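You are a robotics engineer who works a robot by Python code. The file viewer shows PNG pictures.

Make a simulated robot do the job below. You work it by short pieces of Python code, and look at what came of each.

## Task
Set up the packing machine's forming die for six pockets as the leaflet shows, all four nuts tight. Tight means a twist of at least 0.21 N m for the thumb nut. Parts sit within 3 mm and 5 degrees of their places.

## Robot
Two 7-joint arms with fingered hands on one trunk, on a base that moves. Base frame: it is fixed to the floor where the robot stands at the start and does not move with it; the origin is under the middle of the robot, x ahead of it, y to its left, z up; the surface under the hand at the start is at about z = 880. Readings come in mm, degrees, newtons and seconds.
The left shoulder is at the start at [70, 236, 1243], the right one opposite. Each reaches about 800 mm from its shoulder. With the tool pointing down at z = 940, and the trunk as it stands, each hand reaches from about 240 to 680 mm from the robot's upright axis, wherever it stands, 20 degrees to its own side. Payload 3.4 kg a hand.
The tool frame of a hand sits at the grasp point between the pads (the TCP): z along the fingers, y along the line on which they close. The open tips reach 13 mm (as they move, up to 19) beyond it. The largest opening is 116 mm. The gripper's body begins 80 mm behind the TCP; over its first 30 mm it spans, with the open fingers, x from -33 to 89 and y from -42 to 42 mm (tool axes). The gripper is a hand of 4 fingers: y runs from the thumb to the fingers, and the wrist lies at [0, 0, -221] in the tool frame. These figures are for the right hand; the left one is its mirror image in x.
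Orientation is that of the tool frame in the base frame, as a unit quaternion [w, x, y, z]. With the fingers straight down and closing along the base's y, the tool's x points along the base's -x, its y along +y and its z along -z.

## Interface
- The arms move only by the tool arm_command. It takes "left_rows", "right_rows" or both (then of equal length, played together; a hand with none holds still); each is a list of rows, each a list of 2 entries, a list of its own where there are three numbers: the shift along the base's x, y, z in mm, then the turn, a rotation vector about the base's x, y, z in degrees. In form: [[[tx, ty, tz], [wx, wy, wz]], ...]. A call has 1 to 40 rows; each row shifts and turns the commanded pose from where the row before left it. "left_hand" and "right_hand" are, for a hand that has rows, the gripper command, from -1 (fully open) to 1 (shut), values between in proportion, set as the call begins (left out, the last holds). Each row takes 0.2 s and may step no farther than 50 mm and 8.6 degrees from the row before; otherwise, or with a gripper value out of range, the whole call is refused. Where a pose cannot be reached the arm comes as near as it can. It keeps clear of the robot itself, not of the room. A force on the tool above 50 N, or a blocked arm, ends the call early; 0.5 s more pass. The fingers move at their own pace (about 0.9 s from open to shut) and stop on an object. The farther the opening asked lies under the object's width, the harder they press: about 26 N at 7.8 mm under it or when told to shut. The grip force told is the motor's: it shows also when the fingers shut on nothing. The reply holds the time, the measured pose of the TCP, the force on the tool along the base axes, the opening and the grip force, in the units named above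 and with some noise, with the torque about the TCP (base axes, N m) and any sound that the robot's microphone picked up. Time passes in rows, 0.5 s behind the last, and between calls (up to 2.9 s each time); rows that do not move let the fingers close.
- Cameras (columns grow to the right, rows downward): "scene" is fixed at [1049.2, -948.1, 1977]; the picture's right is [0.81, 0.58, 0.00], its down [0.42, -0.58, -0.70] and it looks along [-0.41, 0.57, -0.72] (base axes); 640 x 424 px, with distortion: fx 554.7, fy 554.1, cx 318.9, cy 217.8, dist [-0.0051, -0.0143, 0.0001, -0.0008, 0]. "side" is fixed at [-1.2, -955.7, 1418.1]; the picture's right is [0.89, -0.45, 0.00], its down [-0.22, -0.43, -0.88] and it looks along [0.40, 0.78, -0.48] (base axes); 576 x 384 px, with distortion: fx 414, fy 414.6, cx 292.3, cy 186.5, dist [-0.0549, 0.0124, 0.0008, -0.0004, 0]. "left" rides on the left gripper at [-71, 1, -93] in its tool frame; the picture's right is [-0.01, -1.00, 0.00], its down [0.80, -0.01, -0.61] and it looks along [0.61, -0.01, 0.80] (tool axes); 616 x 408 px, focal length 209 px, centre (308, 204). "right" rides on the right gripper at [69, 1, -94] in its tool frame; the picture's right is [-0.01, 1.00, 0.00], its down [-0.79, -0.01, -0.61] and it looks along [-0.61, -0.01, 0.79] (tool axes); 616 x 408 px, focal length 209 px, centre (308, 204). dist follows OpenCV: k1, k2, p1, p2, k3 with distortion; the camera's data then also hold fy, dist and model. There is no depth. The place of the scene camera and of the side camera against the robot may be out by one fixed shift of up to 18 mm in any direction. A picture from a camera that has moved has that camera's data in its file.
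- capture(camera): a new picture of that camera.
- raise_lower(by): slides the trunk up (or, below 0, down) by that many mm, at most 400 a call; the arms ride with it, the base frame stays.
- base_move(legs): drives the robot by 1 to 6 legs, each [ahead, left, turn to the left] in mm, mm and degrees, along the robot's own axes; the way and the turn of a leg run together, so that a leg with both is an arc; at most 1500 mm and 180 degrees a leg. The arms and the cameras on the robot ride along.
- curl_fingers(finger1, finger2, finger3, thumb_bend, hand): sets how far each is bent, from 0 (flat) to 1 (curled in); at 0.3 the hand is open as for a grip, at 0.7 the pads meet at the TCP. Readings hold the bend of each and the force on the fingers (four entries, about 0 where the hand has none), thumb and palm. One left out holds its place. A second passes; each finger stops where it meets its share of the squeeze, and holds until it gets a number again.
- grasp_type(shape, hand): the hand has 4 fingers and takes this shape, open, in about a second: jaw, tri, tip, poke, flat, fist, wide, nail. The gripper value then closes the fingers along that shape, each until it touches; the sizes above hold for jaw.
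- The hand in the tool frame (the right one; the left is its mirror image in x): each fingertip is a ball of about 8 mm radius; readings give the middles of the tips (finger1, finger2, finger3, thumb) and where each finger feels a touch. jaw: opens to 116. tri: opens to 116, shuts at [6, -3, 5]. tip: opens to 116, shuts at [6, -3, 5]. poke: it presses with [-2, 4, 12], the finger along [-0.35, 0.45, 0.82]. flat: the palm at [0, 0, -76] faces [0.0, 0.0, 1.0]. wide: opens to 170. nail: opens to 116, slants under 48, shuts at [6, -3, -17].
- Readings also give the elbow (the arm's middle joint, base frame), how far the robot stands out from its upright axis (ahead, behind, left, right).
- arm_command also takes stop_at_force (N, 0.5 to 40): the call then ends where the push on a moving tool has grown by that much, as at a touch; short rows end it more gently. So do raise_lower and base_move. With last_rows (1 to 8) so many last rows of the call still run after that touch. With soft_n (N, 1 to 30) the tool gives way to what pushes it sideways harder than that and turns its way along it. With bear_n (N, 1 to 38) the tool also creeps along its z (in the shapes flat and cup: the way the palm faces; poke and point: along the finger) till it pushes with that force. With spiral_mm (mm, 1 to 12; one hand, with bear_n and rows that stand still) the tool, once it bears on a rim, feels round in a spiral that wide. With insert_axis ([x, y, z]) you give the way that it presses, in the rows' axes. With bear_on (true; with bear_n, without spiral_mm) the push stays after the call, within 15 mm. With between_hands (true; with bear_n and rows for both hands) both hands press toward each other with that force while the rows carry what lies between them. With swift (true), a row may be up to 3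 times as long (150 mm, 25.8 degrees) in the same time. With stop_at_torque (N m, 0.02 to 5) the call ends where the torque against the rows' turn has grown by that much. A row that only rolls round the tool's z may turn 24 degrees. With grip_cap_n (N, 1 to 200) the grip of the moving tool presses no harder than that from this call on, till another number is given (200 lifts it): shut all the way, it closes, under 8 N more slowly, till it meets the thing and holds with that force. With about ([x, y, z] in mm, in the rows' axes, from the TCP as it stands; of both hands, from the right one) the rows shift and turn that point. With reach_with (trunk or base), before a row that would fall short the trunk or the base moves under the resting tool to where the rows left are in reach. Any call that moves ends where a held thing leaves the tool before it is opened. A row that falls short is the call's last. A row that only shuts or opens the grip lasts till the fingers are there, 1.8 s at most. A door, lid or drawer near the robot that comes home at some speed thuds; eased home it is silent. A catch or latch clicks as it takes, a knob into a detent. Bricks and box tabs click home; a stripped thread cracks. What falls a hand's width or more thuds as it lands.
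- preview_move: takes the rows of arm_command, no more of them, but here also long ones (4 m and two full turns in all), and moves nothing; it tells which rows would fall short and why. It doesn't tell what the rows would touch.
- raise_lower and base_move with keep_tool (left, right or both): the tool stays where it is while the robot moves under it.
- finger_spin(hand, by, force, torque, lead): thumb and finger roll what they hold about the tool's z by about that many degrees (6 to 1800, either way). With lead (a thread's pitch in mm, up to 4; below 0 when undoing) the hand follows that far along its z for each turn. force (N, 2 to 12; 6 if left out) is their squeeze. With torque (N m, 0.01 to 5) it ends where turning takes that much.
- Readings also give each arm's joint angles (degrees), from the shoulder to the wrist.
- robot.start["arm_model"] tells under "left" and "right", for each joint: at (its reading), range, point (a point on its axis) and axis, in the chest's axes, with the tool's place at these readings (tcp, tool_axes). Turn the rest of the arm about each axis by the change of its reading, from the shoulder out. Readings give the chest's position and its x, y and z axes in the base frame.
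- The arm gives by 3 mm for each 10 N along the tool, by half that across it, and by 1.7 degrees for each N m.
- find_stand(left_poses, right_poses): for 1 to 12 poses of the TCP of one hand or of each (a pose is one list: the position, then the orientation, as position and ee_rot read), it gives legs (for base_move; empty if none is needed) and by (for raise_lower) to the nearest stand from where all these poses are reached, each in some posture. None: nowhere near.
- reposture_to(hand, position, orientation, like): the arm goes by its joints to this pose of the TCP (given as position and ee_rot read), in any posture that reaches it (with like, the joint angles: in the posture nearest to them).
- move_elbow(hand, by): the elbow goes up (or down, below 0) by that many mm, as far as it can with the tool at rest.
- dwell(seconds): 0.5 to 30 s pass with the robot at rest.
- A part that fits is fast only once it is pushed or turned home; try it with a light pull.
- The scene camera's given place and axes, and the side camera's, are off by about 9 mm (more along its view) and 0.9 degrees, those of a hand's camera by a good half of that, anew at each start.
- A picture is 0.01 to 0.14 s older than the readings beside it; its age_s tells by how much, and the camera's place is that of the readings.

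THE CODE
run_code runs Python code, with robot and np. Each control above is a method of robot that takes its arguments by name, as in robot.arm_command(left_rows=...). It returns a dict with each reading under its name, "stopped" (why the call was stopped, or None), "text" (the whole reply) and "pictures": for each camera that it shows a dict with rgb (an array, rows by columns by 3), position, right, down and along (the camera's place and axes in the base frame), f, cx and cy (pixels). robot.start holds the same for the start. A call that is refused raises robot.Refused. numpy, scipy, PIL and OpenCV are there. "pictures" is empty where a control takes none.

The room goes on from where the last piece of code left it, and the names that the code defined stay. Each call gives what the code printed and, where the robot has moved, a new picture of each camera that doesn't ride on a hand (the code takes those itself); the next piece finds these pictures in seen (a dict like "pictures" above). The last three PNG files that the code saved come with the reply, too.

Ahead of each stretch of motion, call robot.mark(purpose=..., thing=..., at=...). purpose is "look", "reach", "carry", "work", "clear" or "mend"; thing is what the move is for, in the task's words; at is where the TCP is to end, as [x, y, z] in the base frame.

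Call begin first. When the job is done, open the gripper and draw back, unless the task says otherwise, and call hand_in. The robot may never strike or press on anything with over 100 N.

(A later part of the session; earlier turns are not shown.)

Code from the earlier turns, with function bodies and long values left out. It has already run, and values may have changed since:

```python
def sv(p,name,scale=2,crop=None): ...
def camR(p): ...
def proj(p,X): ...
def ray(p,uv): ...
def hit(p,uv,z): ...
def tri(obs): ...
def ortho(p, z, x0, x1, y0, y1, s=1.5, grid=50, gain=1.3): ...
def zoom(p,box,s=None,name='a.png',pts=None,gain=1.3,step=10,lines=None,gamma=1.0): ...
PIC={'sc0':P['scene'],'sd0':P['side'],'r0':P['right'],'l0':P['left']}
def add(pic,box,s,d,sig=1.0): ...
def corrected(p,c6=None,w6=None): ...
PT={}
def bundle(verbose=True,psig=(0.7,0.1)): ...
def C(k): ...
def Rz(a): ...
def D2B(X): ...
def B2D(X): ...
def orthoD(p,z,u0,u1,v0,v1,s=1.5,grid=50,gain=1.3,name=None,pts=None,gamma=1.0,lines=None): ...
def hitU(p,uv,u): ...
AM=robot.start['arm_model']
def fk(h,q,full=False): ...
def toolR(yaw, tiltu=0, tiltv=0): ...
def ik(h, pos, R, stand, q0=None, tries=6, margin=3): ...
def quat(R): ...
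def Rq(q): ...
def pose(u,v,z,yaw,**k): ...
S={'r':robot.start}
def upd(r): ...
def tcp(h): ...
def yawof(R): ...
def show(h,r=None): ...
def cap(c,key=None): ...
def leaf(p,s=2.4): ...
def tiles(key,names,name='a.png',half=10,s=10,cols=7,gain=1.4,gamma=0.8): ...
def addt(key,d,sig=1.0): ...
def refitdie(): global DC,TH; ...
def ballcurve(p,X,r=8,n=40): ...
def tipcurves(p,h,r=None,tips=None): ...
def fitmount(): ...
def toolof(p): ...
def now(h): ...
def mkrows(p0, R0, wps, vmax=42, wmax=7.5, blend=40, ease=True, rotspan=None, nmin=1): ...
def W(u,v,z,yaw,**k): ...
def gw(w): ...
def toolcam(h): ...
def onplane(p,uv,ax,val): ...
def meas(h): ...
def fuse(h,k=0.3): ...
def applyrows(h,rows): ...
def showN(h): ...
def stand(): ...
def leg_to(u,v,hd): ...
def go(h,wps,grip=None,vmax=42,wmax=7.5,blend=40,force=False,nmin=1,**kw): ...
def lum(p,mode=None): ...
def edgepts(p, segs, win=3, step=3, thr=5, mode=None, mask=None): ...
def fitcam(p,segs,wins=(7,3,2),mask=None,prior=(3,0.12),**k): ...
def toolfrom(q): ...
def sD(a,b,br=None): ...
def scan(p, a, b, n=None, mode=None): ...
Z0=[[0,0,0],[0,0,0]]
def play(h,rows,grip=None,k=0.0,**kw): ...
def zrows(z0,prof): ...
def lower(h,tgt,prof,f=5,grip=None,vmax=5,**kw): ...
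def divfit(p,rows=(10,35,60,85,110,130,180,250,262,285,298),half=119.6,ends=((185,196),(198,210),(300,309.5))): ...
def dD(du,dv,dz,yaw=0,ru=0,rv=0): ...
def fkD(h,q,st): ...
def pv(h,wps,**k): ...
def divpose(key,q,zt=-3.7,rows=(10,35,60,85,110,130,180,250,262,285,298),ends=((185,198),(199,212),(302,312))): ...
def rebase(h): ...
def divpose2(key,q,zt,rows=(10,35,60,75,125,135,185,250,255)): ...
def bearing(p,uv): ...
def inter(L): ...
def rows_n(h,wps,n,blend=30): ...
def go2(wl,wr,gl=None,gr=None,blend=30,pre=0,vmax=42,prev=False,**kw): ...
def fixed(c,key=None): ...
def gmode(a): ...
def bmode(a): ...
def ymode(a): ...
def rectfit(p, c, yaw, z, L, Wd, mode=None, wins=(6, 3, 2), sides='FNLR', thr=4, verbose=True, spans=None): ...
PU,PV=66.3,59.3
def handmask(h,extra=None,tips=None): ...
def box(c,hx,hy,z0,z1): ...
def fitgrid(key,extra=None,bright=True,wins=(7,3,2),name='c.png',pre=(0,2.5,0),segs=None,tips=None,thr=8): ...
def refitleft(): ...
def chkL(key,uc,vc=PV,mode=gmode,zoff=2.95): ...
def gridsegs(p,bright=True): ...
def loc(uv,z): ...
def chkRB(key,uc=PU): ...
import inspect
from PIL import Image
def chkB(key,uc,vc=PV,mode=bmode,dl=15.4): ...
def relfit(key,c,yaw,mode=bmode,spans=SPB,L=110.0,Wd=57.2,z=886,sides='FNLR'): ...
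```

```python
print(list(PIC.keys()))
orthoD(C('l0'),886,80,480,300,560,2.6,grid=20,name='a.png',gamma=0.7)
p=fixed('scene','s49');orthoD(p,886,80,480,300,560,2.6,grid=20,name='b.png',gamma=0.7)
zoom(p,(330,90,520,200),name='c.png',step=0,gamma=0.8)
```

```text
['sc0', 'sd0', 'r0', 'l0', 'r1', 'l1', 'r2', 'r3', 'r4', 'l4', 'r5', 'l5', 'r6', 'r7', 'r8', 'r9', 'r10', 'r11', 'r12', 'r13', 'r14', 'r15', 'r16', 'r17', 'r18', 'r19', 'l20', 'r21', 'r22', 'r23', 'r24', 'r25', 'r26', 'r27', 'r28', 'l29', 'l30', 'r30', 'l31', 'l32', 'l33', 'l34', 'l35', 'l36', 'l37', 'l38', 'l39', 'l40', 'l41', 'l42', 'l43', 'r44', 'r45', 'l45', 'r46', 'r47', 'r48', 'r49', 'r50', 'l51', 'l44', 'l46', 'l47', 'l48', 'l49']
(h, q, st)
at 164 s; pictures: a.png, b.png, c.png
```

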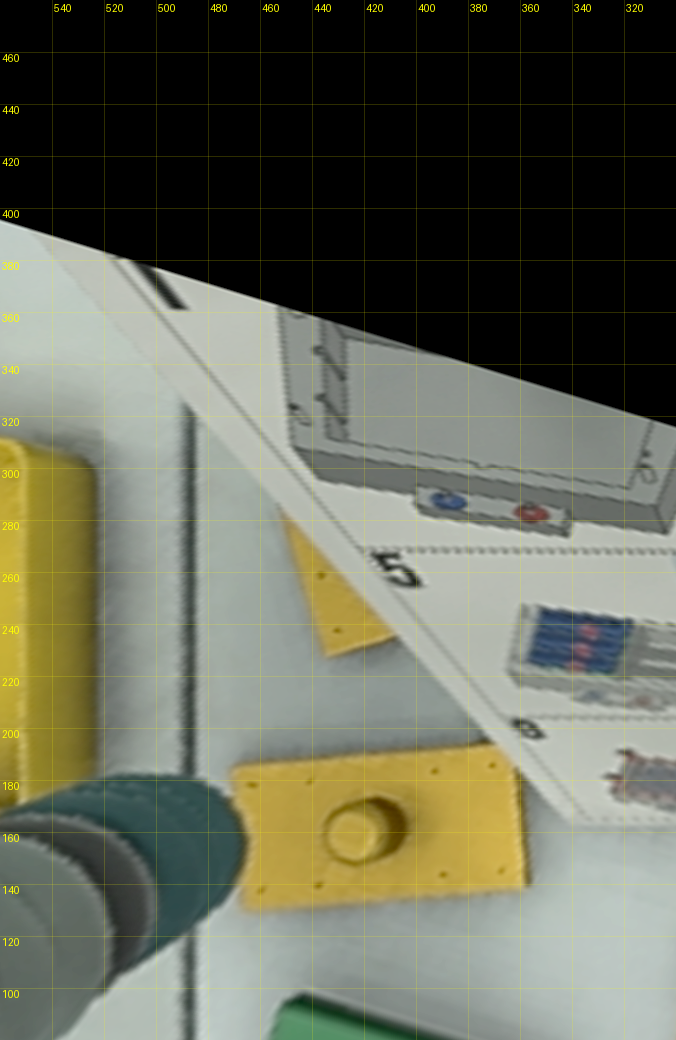

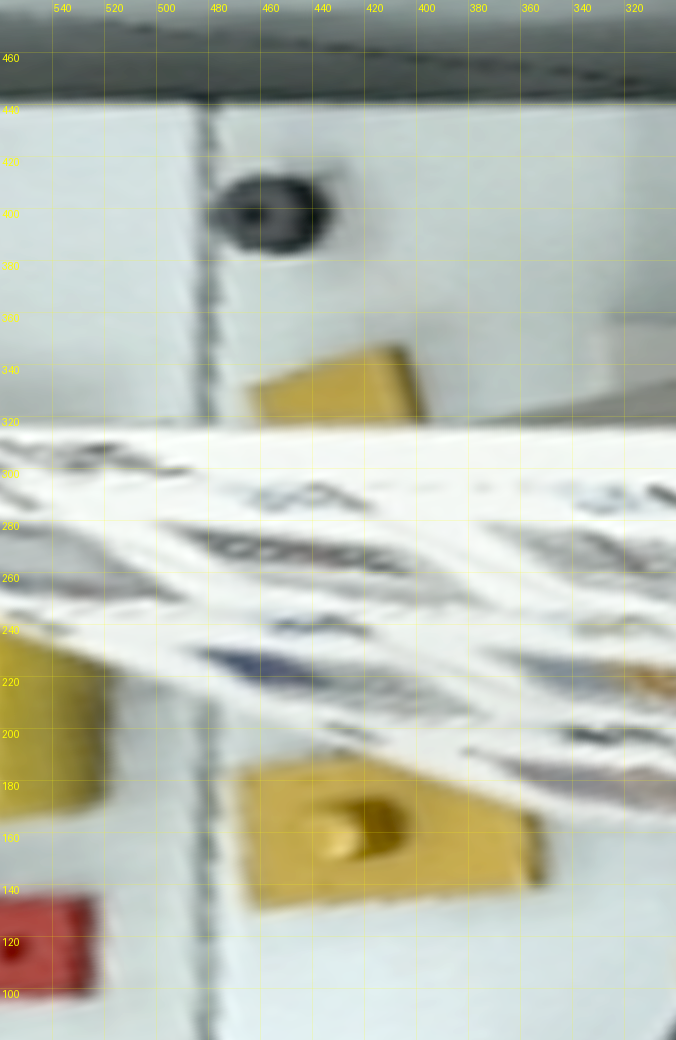

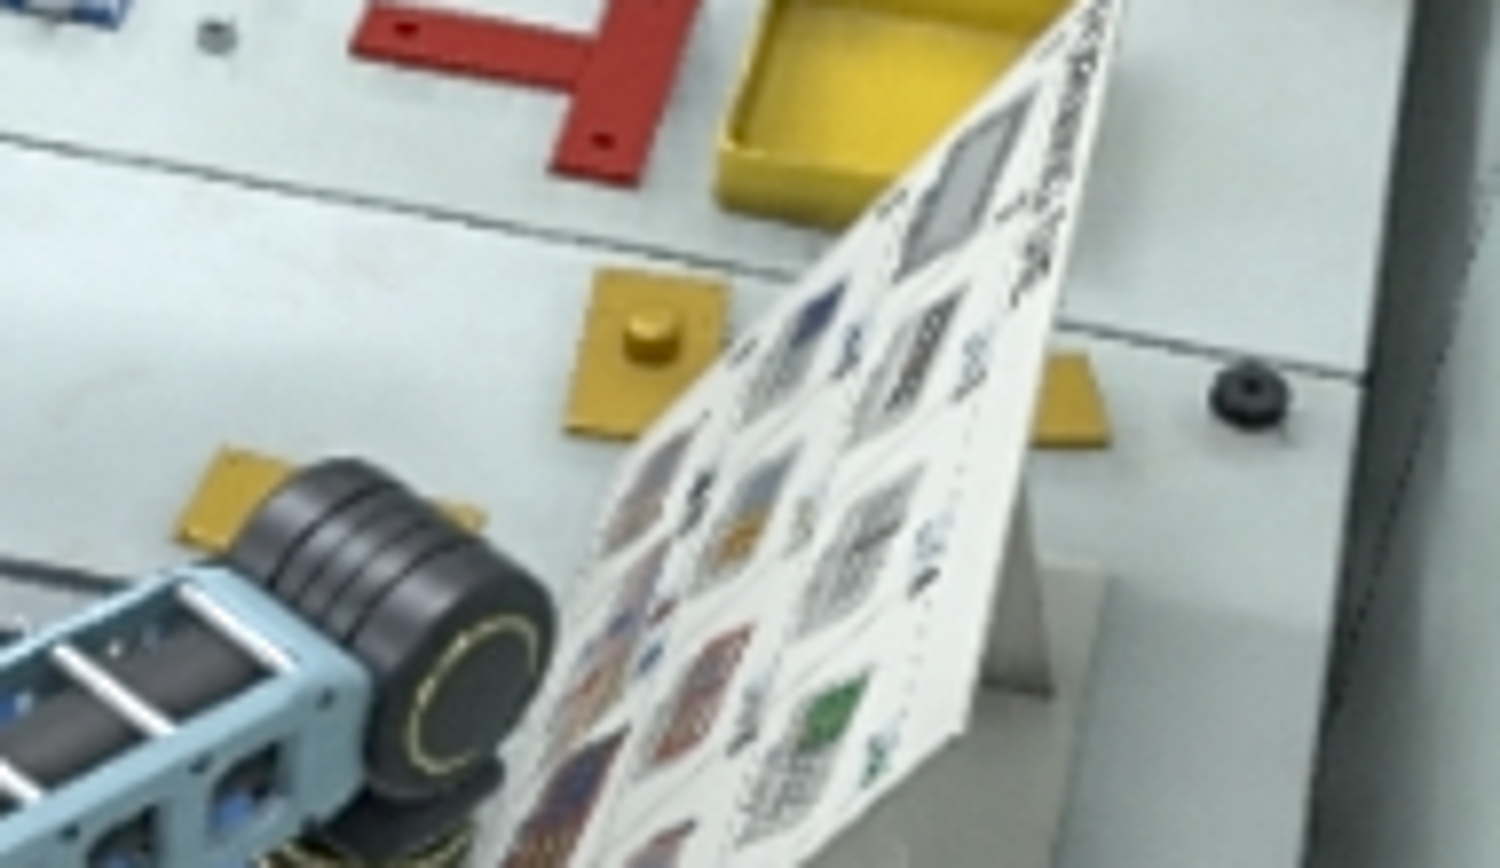

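```python
print(AM['left']['range'],AM['right']['range'])
def tryst(st,h,poses,q0=None):
    out=[];q=q0
    for nm,(u,v,z,y) in poses:
        e,qq=ik(h,*W(u,v,z,y),st,q0=q,tries=3,margin=5);out.append((nm,round(e,1),np.round(qq).astype(int).tolist()))
        if e<1:q=qq
    return out
q0=np.array(S['r']['left_joint angles'])
for st in [(-295,140,-25,1246),(-295,140,-10,1246),(-290,100,0,1220)]:
    print(st)
    for o in tryst(st,'left',[('y1',(62,270,902,85)),('pf0',(66,-59,917,0)),('pf180',(66,-59,917,180)),('y2_0',(162,414,902,5)),('y2_180',(162,414,902,185)),('pm0',(0,-59,917,0)),('y3',(287,422,902,106)),('pn0',(-66,-59,917,0)),('pn0up',(-66,-59,1000,0)),('pn180',(-66,-59,917,180)),('n4',(398,455,898,90))],q0): print('  ',o)
```

```text
[[-66.0, 170.0], [-23.0, 147.0], [-147.0, 147.0], [2.0, 144.0], [-164.0, 164.0], [-115.0, 115.0], [-172.0, 172.0]] [[-66.0, 170.0], [-23.0, 147.0], [-147.0, 147.0], [2.0, 144.0], [-164.0, 164.0], [-115.0, 115.0], [-172.0, 172.0]]
(-295, 140, -25, 1246)
   ('y1', np.float64(13.4), [30, 83, -60, 139, -114, 77, 77])
   ('pf0', np.float64(0.0), [78, 12, -96, 91, -102, 82, 15])
   ('pf180', np.float64(0.0), [87, 10, -106, 91, -93, 74, -163])
   ('y2_0', np.float64(0.0), [56, 103, -85, 121, -99, 62, -39])
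   ('y2_180', np.float64(0.0), [109, 108, -130, 121, -107, 75, 137])
   ('pm0', np.float64(0.0), [80, 7, -100, 98, -101, 80, 28])
   ('y3', np.float64(0.0), [80, 84, -100, 90, -91, 69, 47])
   ('pn0', np.float64(0.0), [81, 1, -102, 103, -102, 80, 39])
   ('pn0up', np.float64(0.0), [87, 2, -93, 107, -93, 88, 40])
   ('pn180', np.float64(0.0), [103, -8, -118, 103, -82, 58, -140])
   ('n4', np.float64(0.0), [67, 58, -76, 39, -93, 77, 6])
(-295, 140, -10, 1246)
   ('y1', np.float64(0.0), [74, 61, -99, 131, -112, 78, 77])
   ('pf0', np.float64(0.0), [76, -10, -95, 71, -102, 83, 3])
   ('pf180', np.float64(0.0), [45, -16, -61, 71, -147, 106, 167])
   ('y2_0', np.float64(0.0), [38, 74, -54, 111, -107, 81, -41])
   ('y2_180', np.float64(0.0), [25, 70, -38, 111, -111, 86, 137])
   ('pm0', np.float64(0.0), [74, -10, -96, 82, -105, 85, 14])
   ('y3', np.float64(0.0), [75, 56, -90, 74, -95, 76, 45])
   ('pn0', np.float64(0.0), [72, -14, -97, 90, -107, 87, 25])
   ('pn0up', np.float64(0.0), [79, -14, -88, 93, -101, 96, 27])
   ('pn180', np.float64(0.0), [84, -16, -105, 90, -96, 76, -153])
   ('n4', np.float64(18.6), [81, 23, -136, 11, -42, 70, -5])
(-290, 100, 0, 1220)
   ('y1', np.float64(0.0), [79, 56, -98, 127, -106, 80, 68])
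   ('pf0', np.float64(0.0), [79, -14, -95, 74, -99, 85, -1])
   ('pf180', np.float64(0.3), [51, -18, -68, 74, -137, 107, 167])
   ('y2_0', np.float64(0.0), [54, 64, -64, 103, -106, 87, -49])
   ('y2_180', np.float64(0.0), [37, 57, -42, 103, -115, 96, 128])
   ('pm0', np.float64(0.0), [77, -14, -95, 86, -102, 87, 11])
   ('y3', np.float64(0.0), [78, 42, -88, 61, -95, 81, 36])
   ('pn0', np.float64(0.0), [74, -16, -96, 95, -105, 90, 22])
   ('pn0up', np.float64(0.0), [80, -17, -85, 97, -98, 99, 23])
   ('pn180', np.float64(0.0), [82, -17, -100, 95, -98, 83, -157])
   ('n4', np.float64(41.3), [84, 15, -137, 11, -44, 68, -7])
at 164 s; pictures: none, as the robot has not moved
```

```python
robot.mark(purpose='clear',thing='blue insert',at=D2B([-67.1,59.5,965]).round(0).tolist())
play('left',[Z0,Z0,dD(0,0,10),dD(0,0,14)],grip=gw(16))
cap('left','l50');Image.fromarray(np.clip((PIC['l50']['rgb']/255.)**0.7*300,0,255).astype(np.uint8)).resize((1232,816)).save('a.png')
robot.mark(purpose='reach',thing='first yellow insert',at=D2B([62.3,280,903]).round(0).tolist())
go('left',[W(-65,65,1000,89.5),W(20,220,995,86.5),W(62.3,280,955,85.3)],grip=gw(40),blend=25)
r=upd(robot.grasp_type(shape='tip',hand='left'));print(r['text'])
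cap('left','l52');Image.fromarray(np.clip((PIC['l52']['rgb']/255.)**0.7*300,0,255).astype(np.uint8)).resize((1232,816)).save('b.png')
```

```text
left t 165.7 D [-68.1  59.6 963.4] est [-67.1  59.5 964. ] yaw/tilt [89.53 -0.24  0.22] F [-0.3 -0.6  0.4] T [0.01 0.01 0.01] w 15.9 g 0.1 q [79, 6, -93, 112, -102, 91, 76] stop None
left t 168.0 D [ 61.2 279.9 953.6] est [ 62.  280.  954.6] yaw/tilt [85.5   0.32 -0.07] F [-0.  -1.  -0.1] T [-0.02 -0.02 -0.04] w 40.1 g 0.0 q [80, 23, -89, 83, -99, 86, 26] stop None
clock: 168.9
left_position: [397.9, 231.1, 954.0]
left_ee_rot: [-0.004, 0.786, -0.618, 0.001]
left_contact_force: [-0.8, -0.1, 0.2]
left_wrist_torque: [-0.04, -0.01, 0.02]
left_width: 115.2
left_gripper_force: 0.0
left_shape: tip
left_bend: [0.31, 0.31, 0.31, 0.31]
left_finger forces: [0.1, 0.0, 0.0, 0.1, 0.0, 0.0]
left_fingertips: [[-19.7, 64.2, 5.1], [19.5, 65.4, 4.5], [18.8, -64.2, 4.8], [-18.8, -64.6, 5.5]]
left_joint angles: [79.9, 23.0, -88.7, 83.5, -99.3, 85.9, 26.4]
left_elbow: [90.1, 269.8, 1201.0]
right_position: [645.4, -187.0, 1022.3]
right_ee_rot: [-0.004, 0.934, -0.357, 0.0]
right_contact_force: [-0.6, -0.1, 0.6]
right_wrist_torque: [-0.02, 0.0, 0.0]
right_width: 16.6
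right_gripper_force: 0.0
right_shape: jaw
right_bend: [0.65, 0.65, 0.65, 0.64]
right_finger forces: [0.0, 0.0, 0.0, 0.1, 0.1, 0.1]
right_fingertips: [[18.8, 15.5, 4.5], [-19.5, 15.5, 4.9], [-19.5, -16.2, 5.1], [18.7, -16.0, 4.3]]
right_joint angles: [56.2, 96.6, -58.0, 122.8, -88.0, 86.0, 27.0]
right_elbow: [534.6, -475.8, 1264.4]
trunk travel left (down, up): [-751.0, 189.0]
robot x, y, heading: [109.4, -186.9, 48.2]
stands out: [583.0, 263.0, 379.0, 576.0]
chest position: [110.6, -187.4, 1245.1]
chest axes: [[0.6701, 0.7423, -0.0024], [-0.7423, 0.6701, 0.0012], [0.0025, 0.001, 1.0]]
at 169 s; pictures: scene, side, a.png, b.png
```

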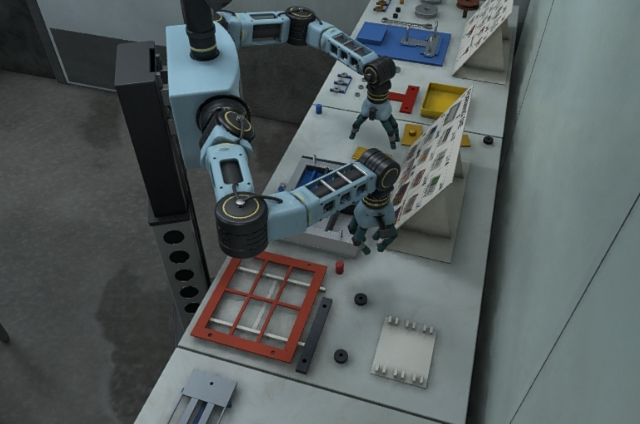

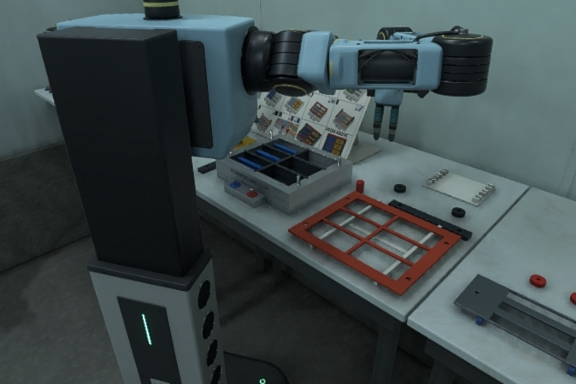

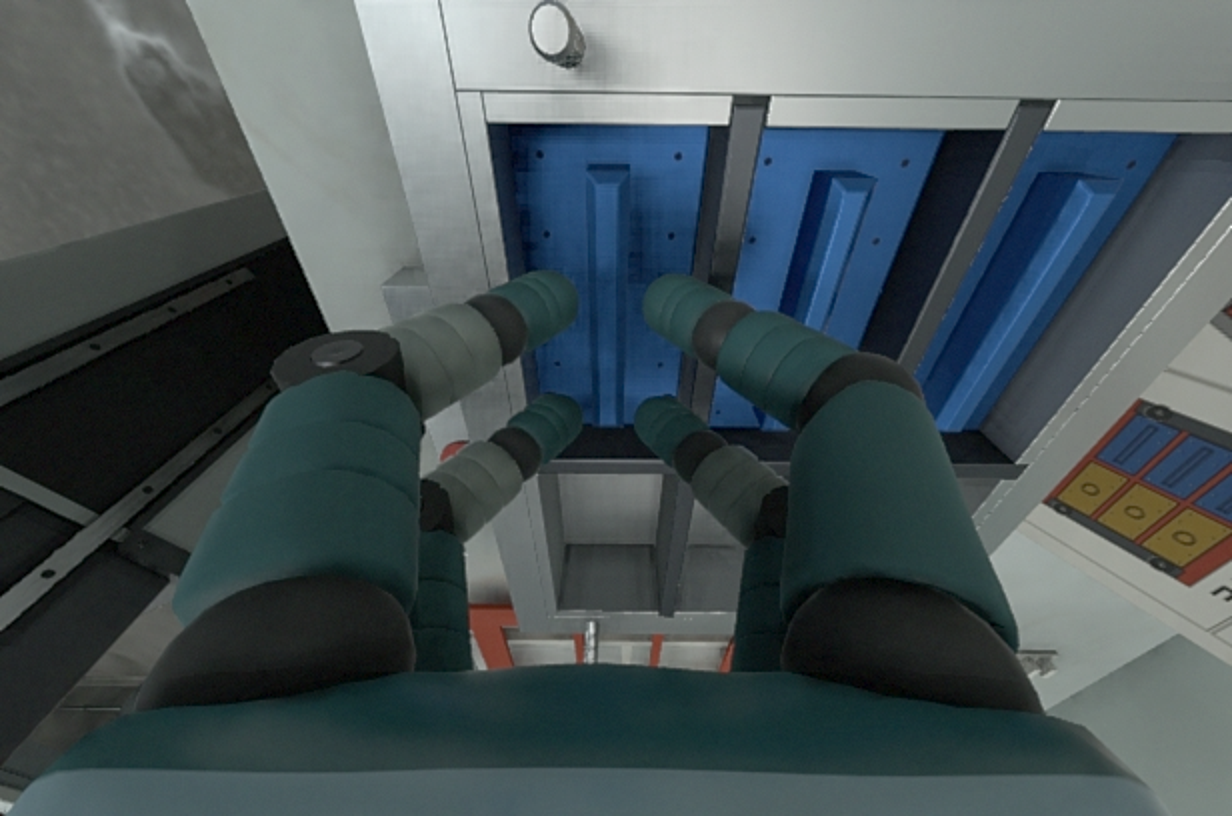

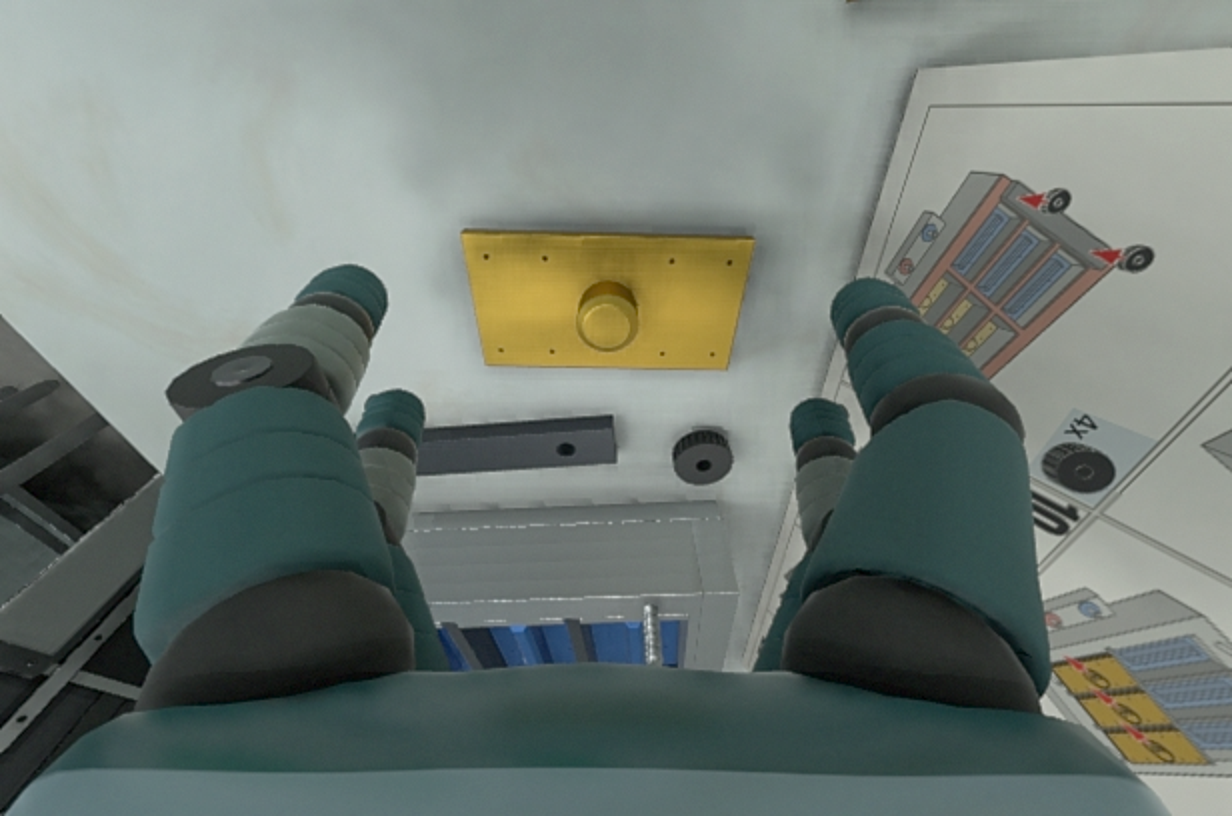

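```python
d,dl,dy=relfit('l52',(62.3,270.1),-4.7,mode=ymode,spans=None)
play('left',[dD(0.5,-6,-8),dD(0.3,-4,-7),dD(0,-2,-4),Z0],grip=gw(38))
print(S['r']['left_fingertips'],S['r']['left_bend'])
cap('left','l53');Image.fromarray(np.clip((PIC['l53']['rgb']/255.)**0.7*300,0,255).astype(np.uint8)).resize((1232,816)).save('b.png')
```

```text
rect c [ 59.37 269.53] yaw -4.77 L,W [109.64  57.57] {'F': 35, 'N': 43, 'L': 19, 'R': 19} rms 0.14
tool [ 61.12 279.73 953.43] [85.5   0.4  -0.01] rel [ -1.76 -10.21] dL 67.93 dyaw -90.27
left t 170.3 D [ 61.7 267.1 936.6] est [ 62.8 268.  935.6] yaw/tilt [85.43  0.4  -0.02] F [-0.   0.3 -0.3] T [0.   0.01 0.01] w 41.0 g 5.1 q [78, 21, -90, 83, -101, 84, 28] stop None
[[-19.5, 30.2, 4.9], [18.9, 29.4, 4.5], [19.6, -29.3, 4.7], [-18.9, -28.1, 4.7]] [0.55, 0.55, 0.55, 0.56]
at 170 s; pictures: scene, side, b.png
```

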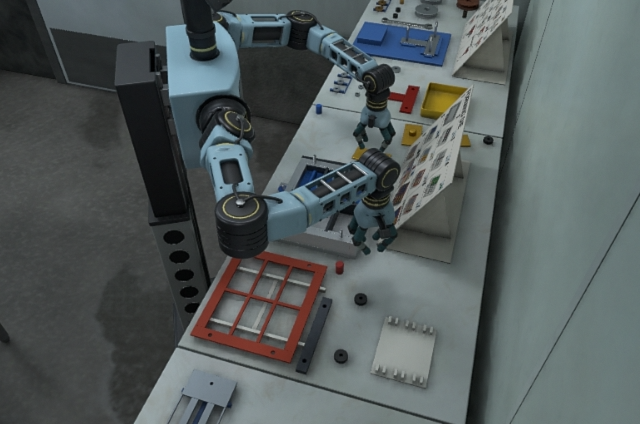

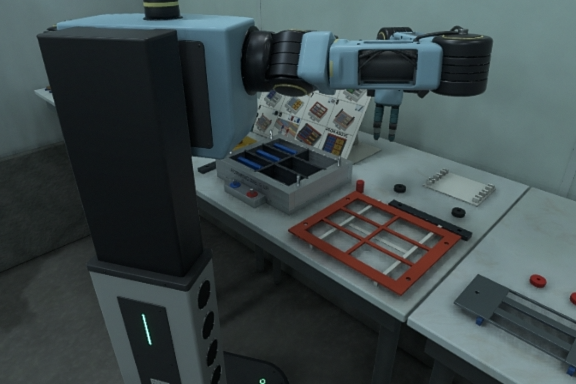

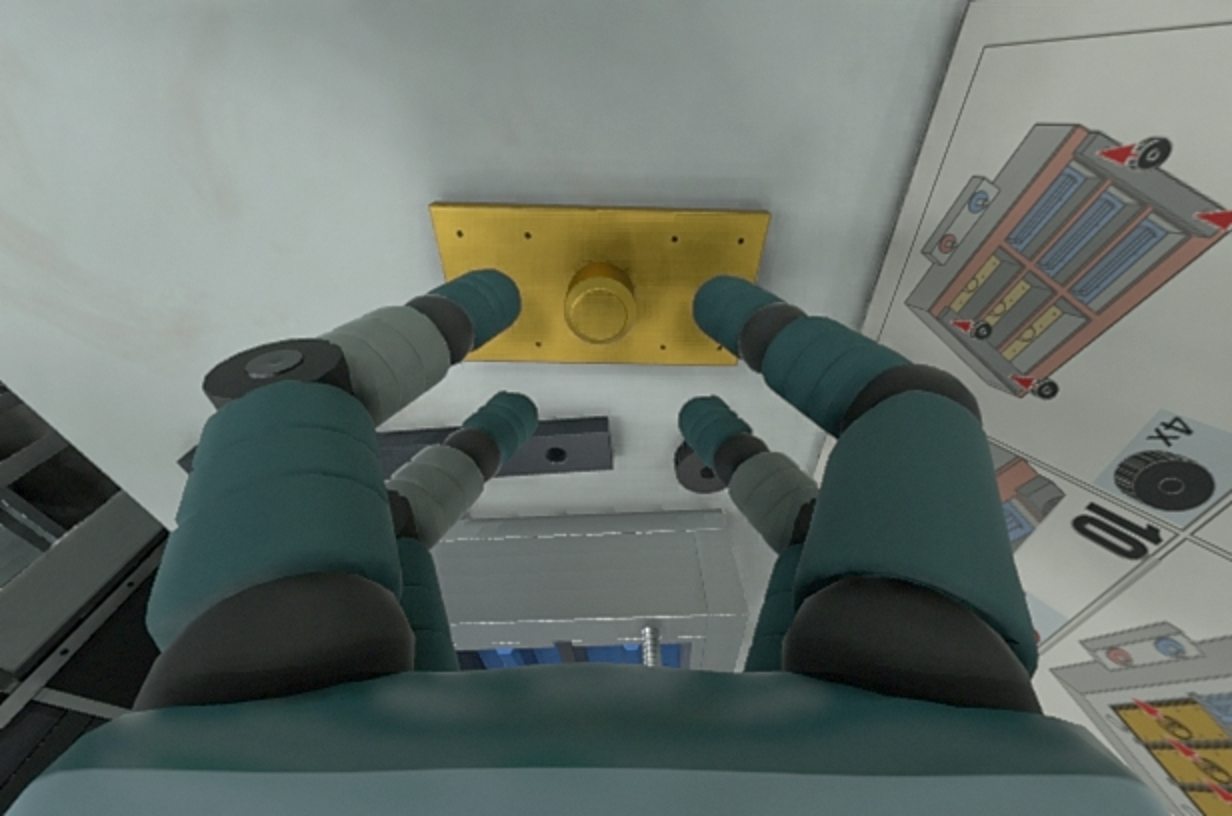

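```python
d,dl,dy=relfit('l53',(59.4,269.5),-4.7,mode=ymode,spans={'L':[(-0.88,-0.2)],'R':[(-0.88,-0.2)]})
def circ(c,r,z,n=60): 
    a=np.linspace(0,2*np.pi,n);return D2B(np.stack([c[0]+r*np.cos(a),c[1]+r*np.sin(a),np.full(n,z)],-1))
ims=[]
for k,c,zs in(('l52',(59.37,269.53),885.5),('l53',None,None)):
    p=C(k)
    if c is None: t=B2D(toolfrom(p)[0]);c=t[:2]+d;zs=t[2]-dl
    uv=proj(p,D2B([c[0],c[1],zs+8]));bx=(int(uv[0])-30,int(uv[1])-30,int(uv[0])+30,int(uv[1])+30)
    ims.append(zoom(p,bx,11,None,step=0,gamma=0.7,lines=[proj(p,circ(c,11.5,zs+1.3)),proj(p,circ(c,11.5,zs+15))]))
im=Image.new('RGB',(1320,660));im.paste(ims[0],(0,0));im.paste(ims[1],(660,0));im.save('a.png')
```

```text
rect c [ 58.6  269.58] yaw -4.72 L,W [109.84  57.37] {'F': 39, 'N': 50, 'L': 9, 'R': 10} rms 0.12
tool [ 61.73 267.08 936.64] [85.43  0.4  -0.02] rel [-3.13  2.49] dL 50.93 dyaw -90.15
at 170 s; pictures: a.png
```

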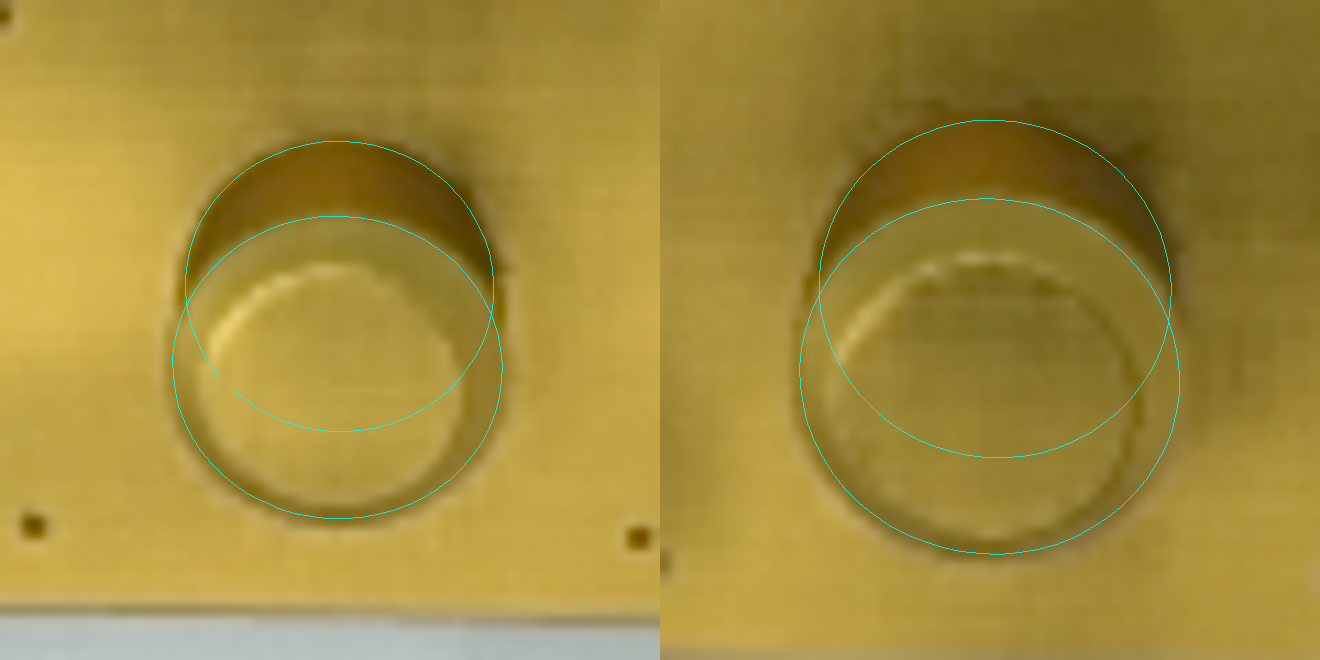

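```python
robot.mark(purpose='reach',thing='first yellow insert',at=D2B([40.1,271.1,902.5]).round(0).tolist())
go('left',[W(40.1,271.1,921,-4.75)],grip=gw(36),wmax=8.3)
cap('left','l54');Image.fromarray(np.clip((PIC['l54']['rgb']/255.)**0.7*300,0,255).astype(np.uint8)).resize((1232,816)).save('b.png')
SPY={'F':[(0.4,0.88)],'N':[(0.4,0.88)],'R':[(-0.85,0.85)]}
d,dl,dy=relfit('l54',(59,269.5),-4.7,mode=ymode,spans=SPY)
```

```text
left t 173.4 D [ 45.6 270.2 921.4] est [ 45.6 270.2 921.4] yaw/tilt [-4.77 -0.05  0.02] F [ 1.  -0.2  0.1] T [-0.03  0.03  0.  ] w 36.2 g 0.1 q [80, 25, -94, 88, -99, 81, -61] stop None
rect c [ 63.83 269.37] yaw -4.85 L,W [110.15  57.06] {'F': 20, 'N': 20, 'L': 36, 'R': 20} rms 0.07
tool [ 45.65 270.18 921.42] [-4.77 -0.05  0.02] rel [18.18 -0.81] dL 36.21 dyaw -0.09
at 173 s; pictures: scene, side, b.png
```

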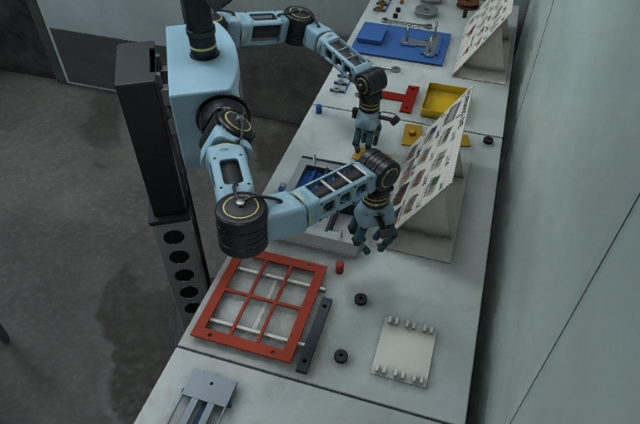

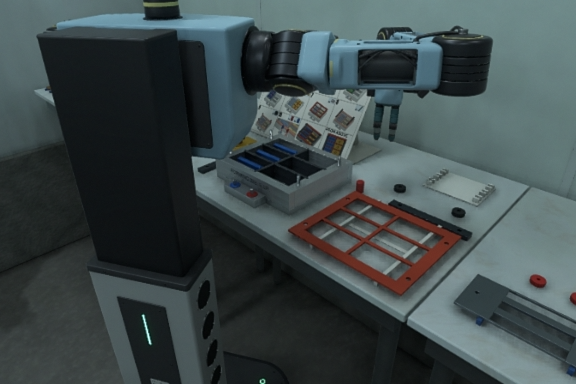

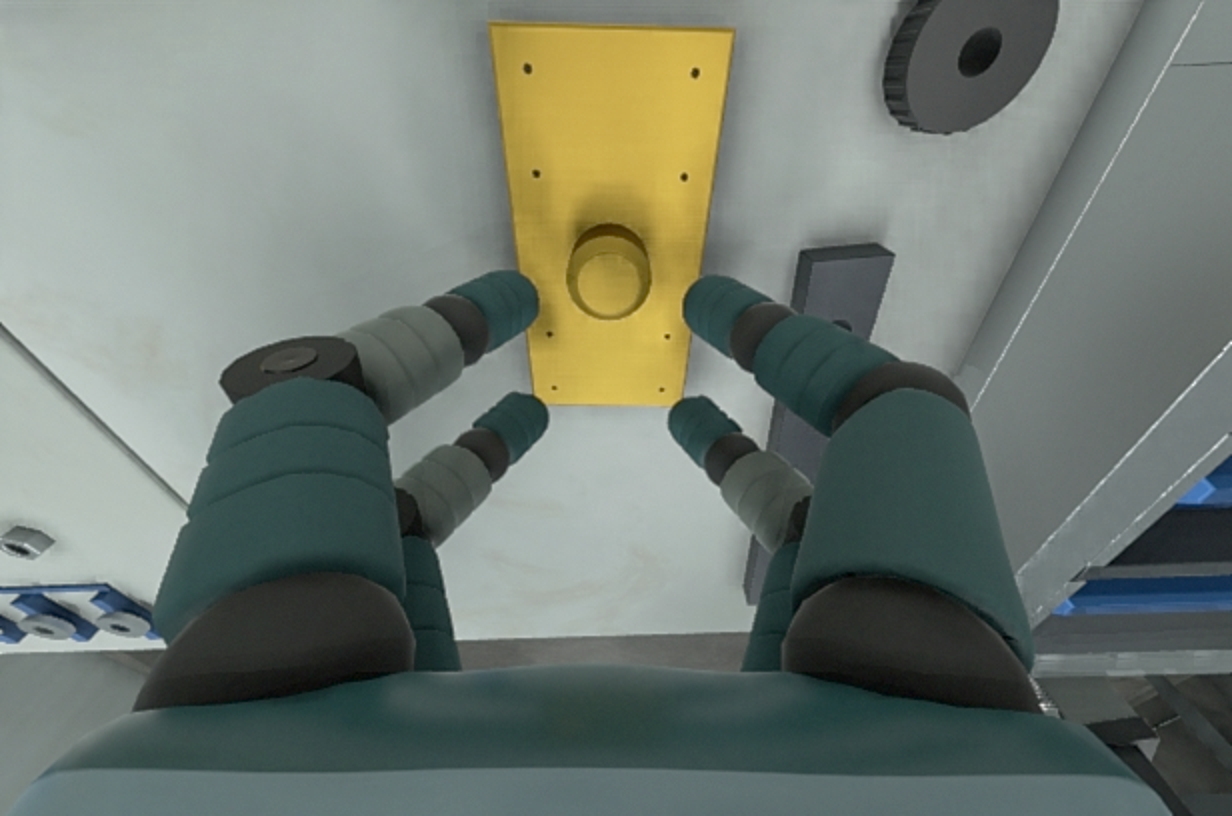

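```python
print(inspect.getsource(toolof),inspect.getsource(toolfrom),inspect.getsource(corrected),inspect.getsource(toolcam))
tc=toolcam('left');p=C('l54')
L=[ballcurve(tc,np.array(t,float),8) for t in [(-19,26,5),(-19,-26,5),(19,26,5),(19,-26,5)]]
zoom(p,(210,90,410,250),7,'a.png',step=0,gamma=0.7,lines=L)
print(S['r']['left_fingertips'],B2D(S['r']['left_position']))
```

```text
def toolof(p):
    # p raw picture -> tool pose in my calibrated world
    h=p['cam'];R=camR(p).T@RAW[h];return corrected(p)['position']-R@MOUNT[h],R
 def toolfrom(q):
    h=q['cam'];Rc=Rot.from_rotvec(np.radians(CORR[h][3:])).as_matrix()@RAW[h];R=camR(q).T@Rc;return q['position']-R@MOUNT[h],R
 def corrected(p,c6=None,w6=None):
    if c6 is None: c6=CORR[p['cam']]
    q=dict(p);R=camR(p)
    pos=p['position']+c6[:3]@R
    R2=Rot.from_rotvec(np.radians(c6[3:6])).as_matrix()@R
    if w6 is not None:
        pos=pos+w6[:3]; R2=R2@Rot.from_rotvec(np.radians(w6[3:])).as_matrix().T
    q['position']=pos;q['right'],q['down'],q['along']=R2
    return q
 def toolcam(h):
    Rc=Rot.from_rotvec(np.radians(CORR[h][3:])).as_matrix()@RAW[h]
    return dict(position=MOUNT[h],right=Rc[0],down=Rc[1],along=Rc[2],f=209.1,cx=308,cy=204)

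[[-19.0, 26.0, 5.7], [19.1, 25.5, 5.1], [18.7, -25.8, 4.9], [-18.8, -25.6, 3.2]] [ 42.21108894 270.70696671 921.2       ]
at 173 s; pictures: a.png
```

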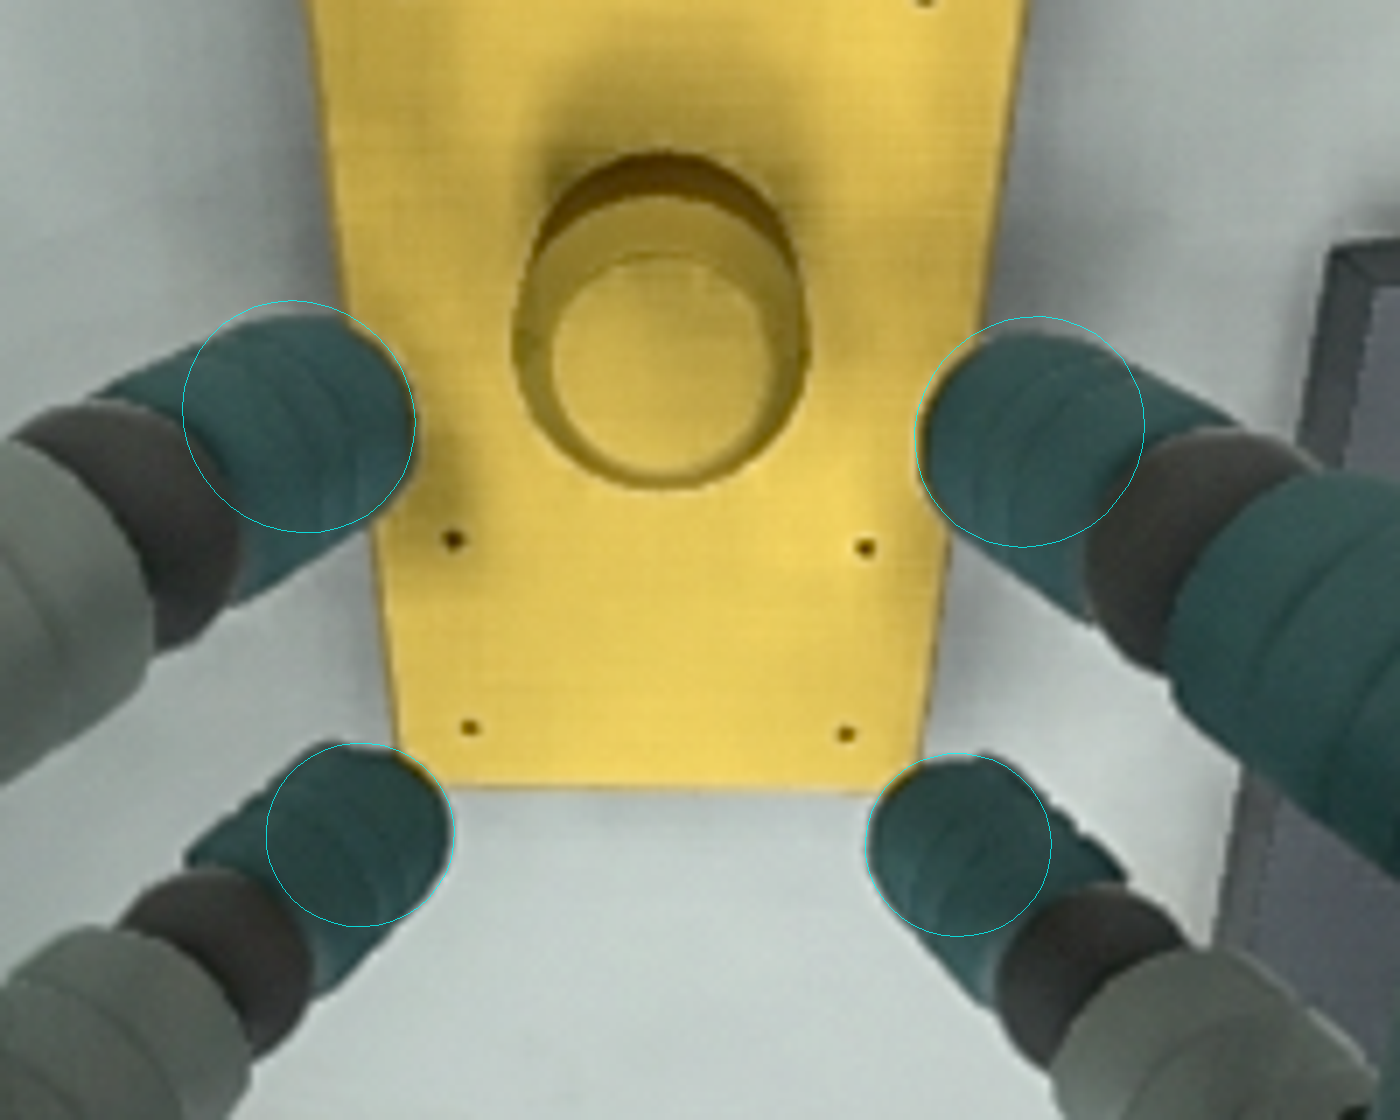

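```python
play('left',[dD(0,0.5,-9),dD(0,0,-7),dD(0,0,-3.7)])
cap('left','l55');d,dl,dy=relfit('l55',(63.8,269.4),-4.8,mode=ymode,spans=SPY)
if abs(d[0]-18.3)<1.8 and abs(d[1]+1.5)<3 and 15<dl<18:
    play('left',[Z0,Z0],grip=gw(12),grip_cap_n=16)
    r=S['r'];print(r['left_fingertips'],r['left_finger forces'])
    cap('left','l56');d,dl,dy=relfit('l56',(63.8,269.4),-4.8,mode=ymode,spans=SPY)
    Image.fromarray(np.clip((PIC['l56']['rgb']/255.)**0.7*300,0,255).astype(np.uint8)).resize((1232,816)).save('b.png')
```

```text
left t 174.4 D [ 44.3 270.7 903.7] est [ 45.6 270.7 901.7] yaw/tilt [-4.81 -0.09  0.09] F [0.6 0.3 0.2] T [0.   0.   0.04] w 36.2 g 0.1 q [78, 24, -95, 86, -101, 79, -61] stop None
rect c [ 62.36 269.86] yaw -4.73 L,W [110.15  57.04] {'F': 23, 'N': 24, 'L': 43, 'R': 22} rms 0.06
tool [ 44.33 270.66 903.67] [-4.81 -0.09  0.09] rel [18.03 -0.8 ] dL 16.4 dyaw 0.07
left t 175.6 D [ 44.2 270.3 903.6] est [ 45.6 270.7 901.7] yaw/tilt [-4.82 -0.08  0.09] F [-0.1 -0.1 -0.2] T [-0.01  0.01 -0.03] w 18.8 g 16.2 q [78, 24, -95, 86, -101, 79, -61] stop None
[[-19.2, 16.5, 4.1], [18.9, 5.7, -0.2], [18.6, -5.8, 0.0], [-19.2, -17.6, 4.0]] [14.1, 0.0, 0.1, 0.0, 14.5, 0.0]
rect c [ 72.55 268.24] yaw -4.63 L,W [110.    57.41] {'F': 24, 'N': 24, 'L': 0, 'R': 6} rms 0.07
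tool [ 44.21 270.29 903.57] [-4.82 -0.08  0.09] rel [28.34 -2.04] dL 16.84 dyaw 0.2
at 176 s; pictures: scene, side, b.png
```

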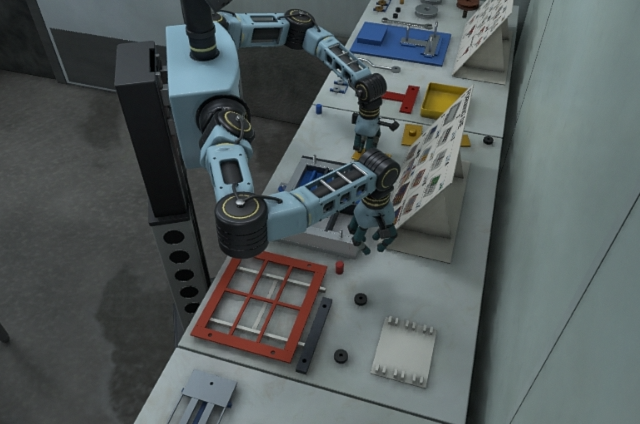

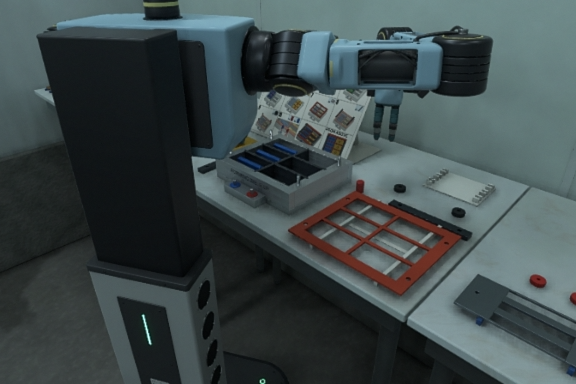

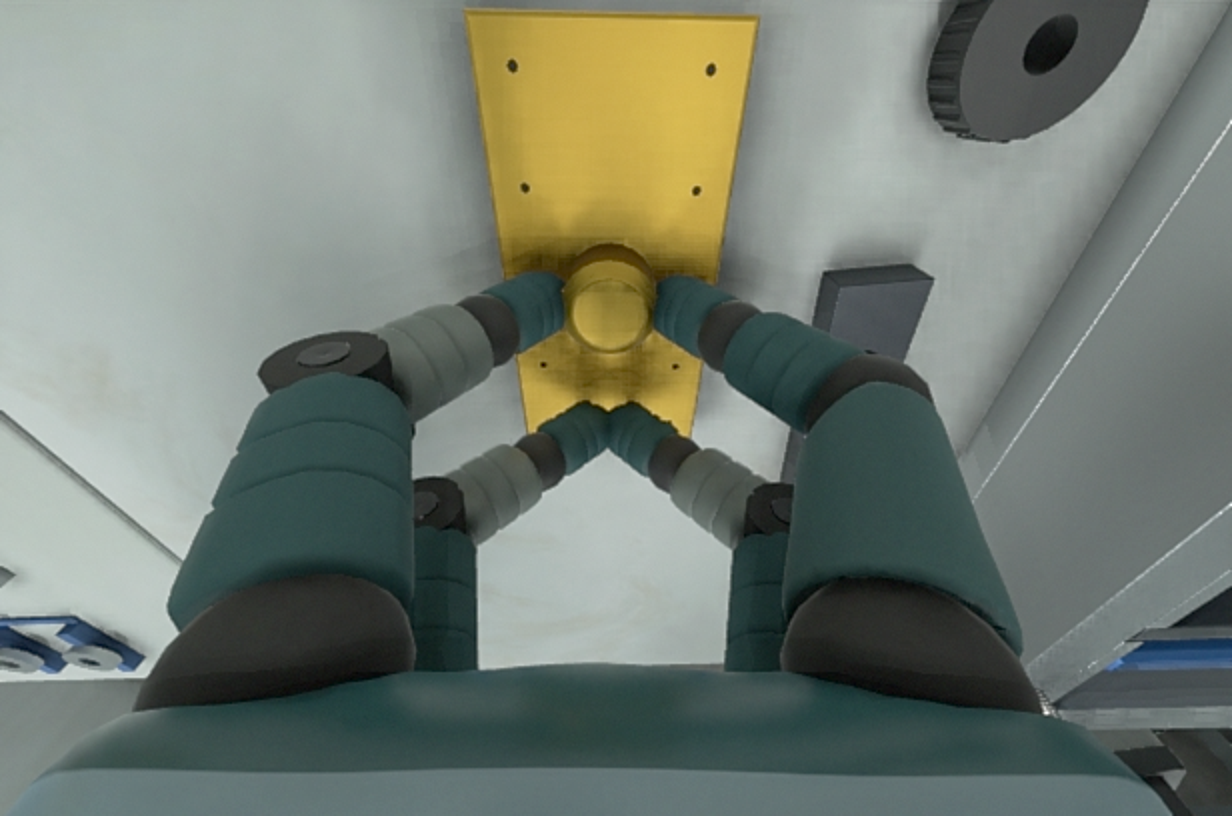

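```python
def dotc(p,uv,r=4):
    g=p['rgb'].astype(float)[...,:2].mean(2)
    for it in range(3):
        x,y=int(uv[0]),int(uv[1]);w=g[max(y-r,0):y+r+1,x-r:x+r+1];bg=np.percentile(w,70);m=np.clip(bg-w-0.25*(bg-w.min()),0,None)
        yy,xx=np.mgrid[max(y-r,0):y+r+1,x-r:x+r+1];uv=np.array([(m*xx).sum()/m.sum()+.5,(m*yy).sum()/m.sum()+.5])
    return uv
p=C('l54');c=np.array([63.83,269.37]);yw=-4.85;zt=921.42-36.21+1.3
for uv in [(264,34),(347.5,36.5),(268,87),(342,88.5),(274.5,167),(333.5,168),(277.5,194),(330.5,195)]:
    u=dotc(p,np.array(uv));X=B2D(hit(p,u,zt));print(u.round(1),(Rz(-yw)@np.array([*(X[:2]-c),0])).round(2))
q0=np.array(S['r']['left_joint angles'])
for st in [(-295,140,-20,1246),(-285,150,-15,1246),(-280,130,-15,1246)]:
    print(st)
    for o in tryst(st,'left',[('pf',(66,-40,944,-90)),('pfu',(66,-40,1005,-90)),('y2',(161,433.4,902,-85)),('y2u',(130,400,1005,-85)),('mid',(60,250,1005,-85)),('pm',(0,-40,944,-90)),('y3',(268.7,417.3,902,16)),('pn',(-66,-40,944,-90)),('pnu',(-66,-40,1005,-90)),('n4',(398,455,894,0))],q0): print('  ',o)
```

```text
[263.9  34.4] [46.65 20.12  0.  ]
[347.7  36.5] [ 46.74 -20.28   0.  ]
[268.2  86.9] [24.39 20.13  0.  ]
[342.2  88.6] [ 24.47 -20.3    0.  ]
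[274.5 166.7] [-23.78  20.3    0.  ]
[333.7 168.3] [-24.08 -20.38   0.  ]
[277.2 194. ] [-46.47  19.97   0.  ]
[330.9 194.9] [-46.35 -20.43   0.  ]
(-295, 140, -20, 1246)
   ('pf', np.float64(0.0), [81, 9, -95, 91, -99, 84, -77])
   ('pfu', np.float64(0.0), [86, 10, -90, 94, -93, 90, -76])
   ('y2', np.float64(0.0), [76, 97, -100, 118, -100, 68, -133])
   ('y2u', np.float64(0.0), [84, 104, -88, 132, -92, 86, -127])
   ('mid', np.float64(18.0), [53, 70, -57, 139, 84, -99, 90])
   ('pm', np.float64(0.0), [80, 6, -96, 100, -101, 85, -65])
   ('y3', np.float64(0.0), [77, 78, -97, 91, -93, 71, -40])
   ('pn', np.float64(0.0), [82, -1, -99, 105, -100, 84, -53])
   ('pnu', np.float64(0.0), [87, 0, -92, 107, -93, 89, -53])
   ('n4', np.float64(0.0), [78, 43, -104, 24, -73, 73, -91])
(-285, 150, -15, 1246)
   ('pf', np.float64(0.0), [81, 0, -95, 84, -99, 84, -80])
   ('pfu', np.float64(0.0), [86, 0, -90, 86, -94, 90, -79])
   ('y2', np.float64(0.0), [76, 89, -99, 117, -101, 70, -129])
   ('y2u', np.float64(0.0), [85, 94, -90, 131, -93, 87, -122])
   ('mid', np.float64(7.1), [62, 62, -66, 139, 82, -99, 94])
   ('pm', np.float64(0.0), [83, -3, -98, 93, -98, 83, -68])
   ('y3', np.float64(0.0), [84, 69, -104, 90, -92, 70, -37])
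   ('pn', np.float64(0.0), [85, -9, -101, 99, -96, 80, -56])
   ('pnu', np.float64(0.0), [90, -8, -94, 101, -90, 86, -56])
   ('n4', np.float64(0.2), [78, 30, -110, 11, -66, 75, -95])
(-280, 130, -15, 1246)
   ('pf', np.float64(0.0), [80, 4, -95, 91, -100, 85, -77])
   ('pfu', np.float64(0.0), [86, 4, -89, 93, -94, 90, -77])
   ('y2', np.float64(0.0), [76, 92, -99, 117, -101, 69, -133])
   ('y2u', np.float64(0.0), [84, 98, -89, 131, -92, 86, -126])
   ('mid', np.float64(15.8), [53, 64, -57, 139, 82, -102, 90])
   ('pm', np.float64(0.0), [81, 1, -97, 99, -100, 84, -65])
   ('y3', np.float64(0.0), [78, 72, -97, 91, -94, 72, -40])
   ('pn', np.float64(0.0), [80, -5, -99, 105, -101, 85, -54])
   ('pnu', np.float64(0.0), [85, -5, -91, 107, -95, 91, -53])
   ('n4', np.float64(0.0), [77, 35, -99, 18, -77, 75, -93])
at 176 s; pictures: none, as the robot has not moved
```

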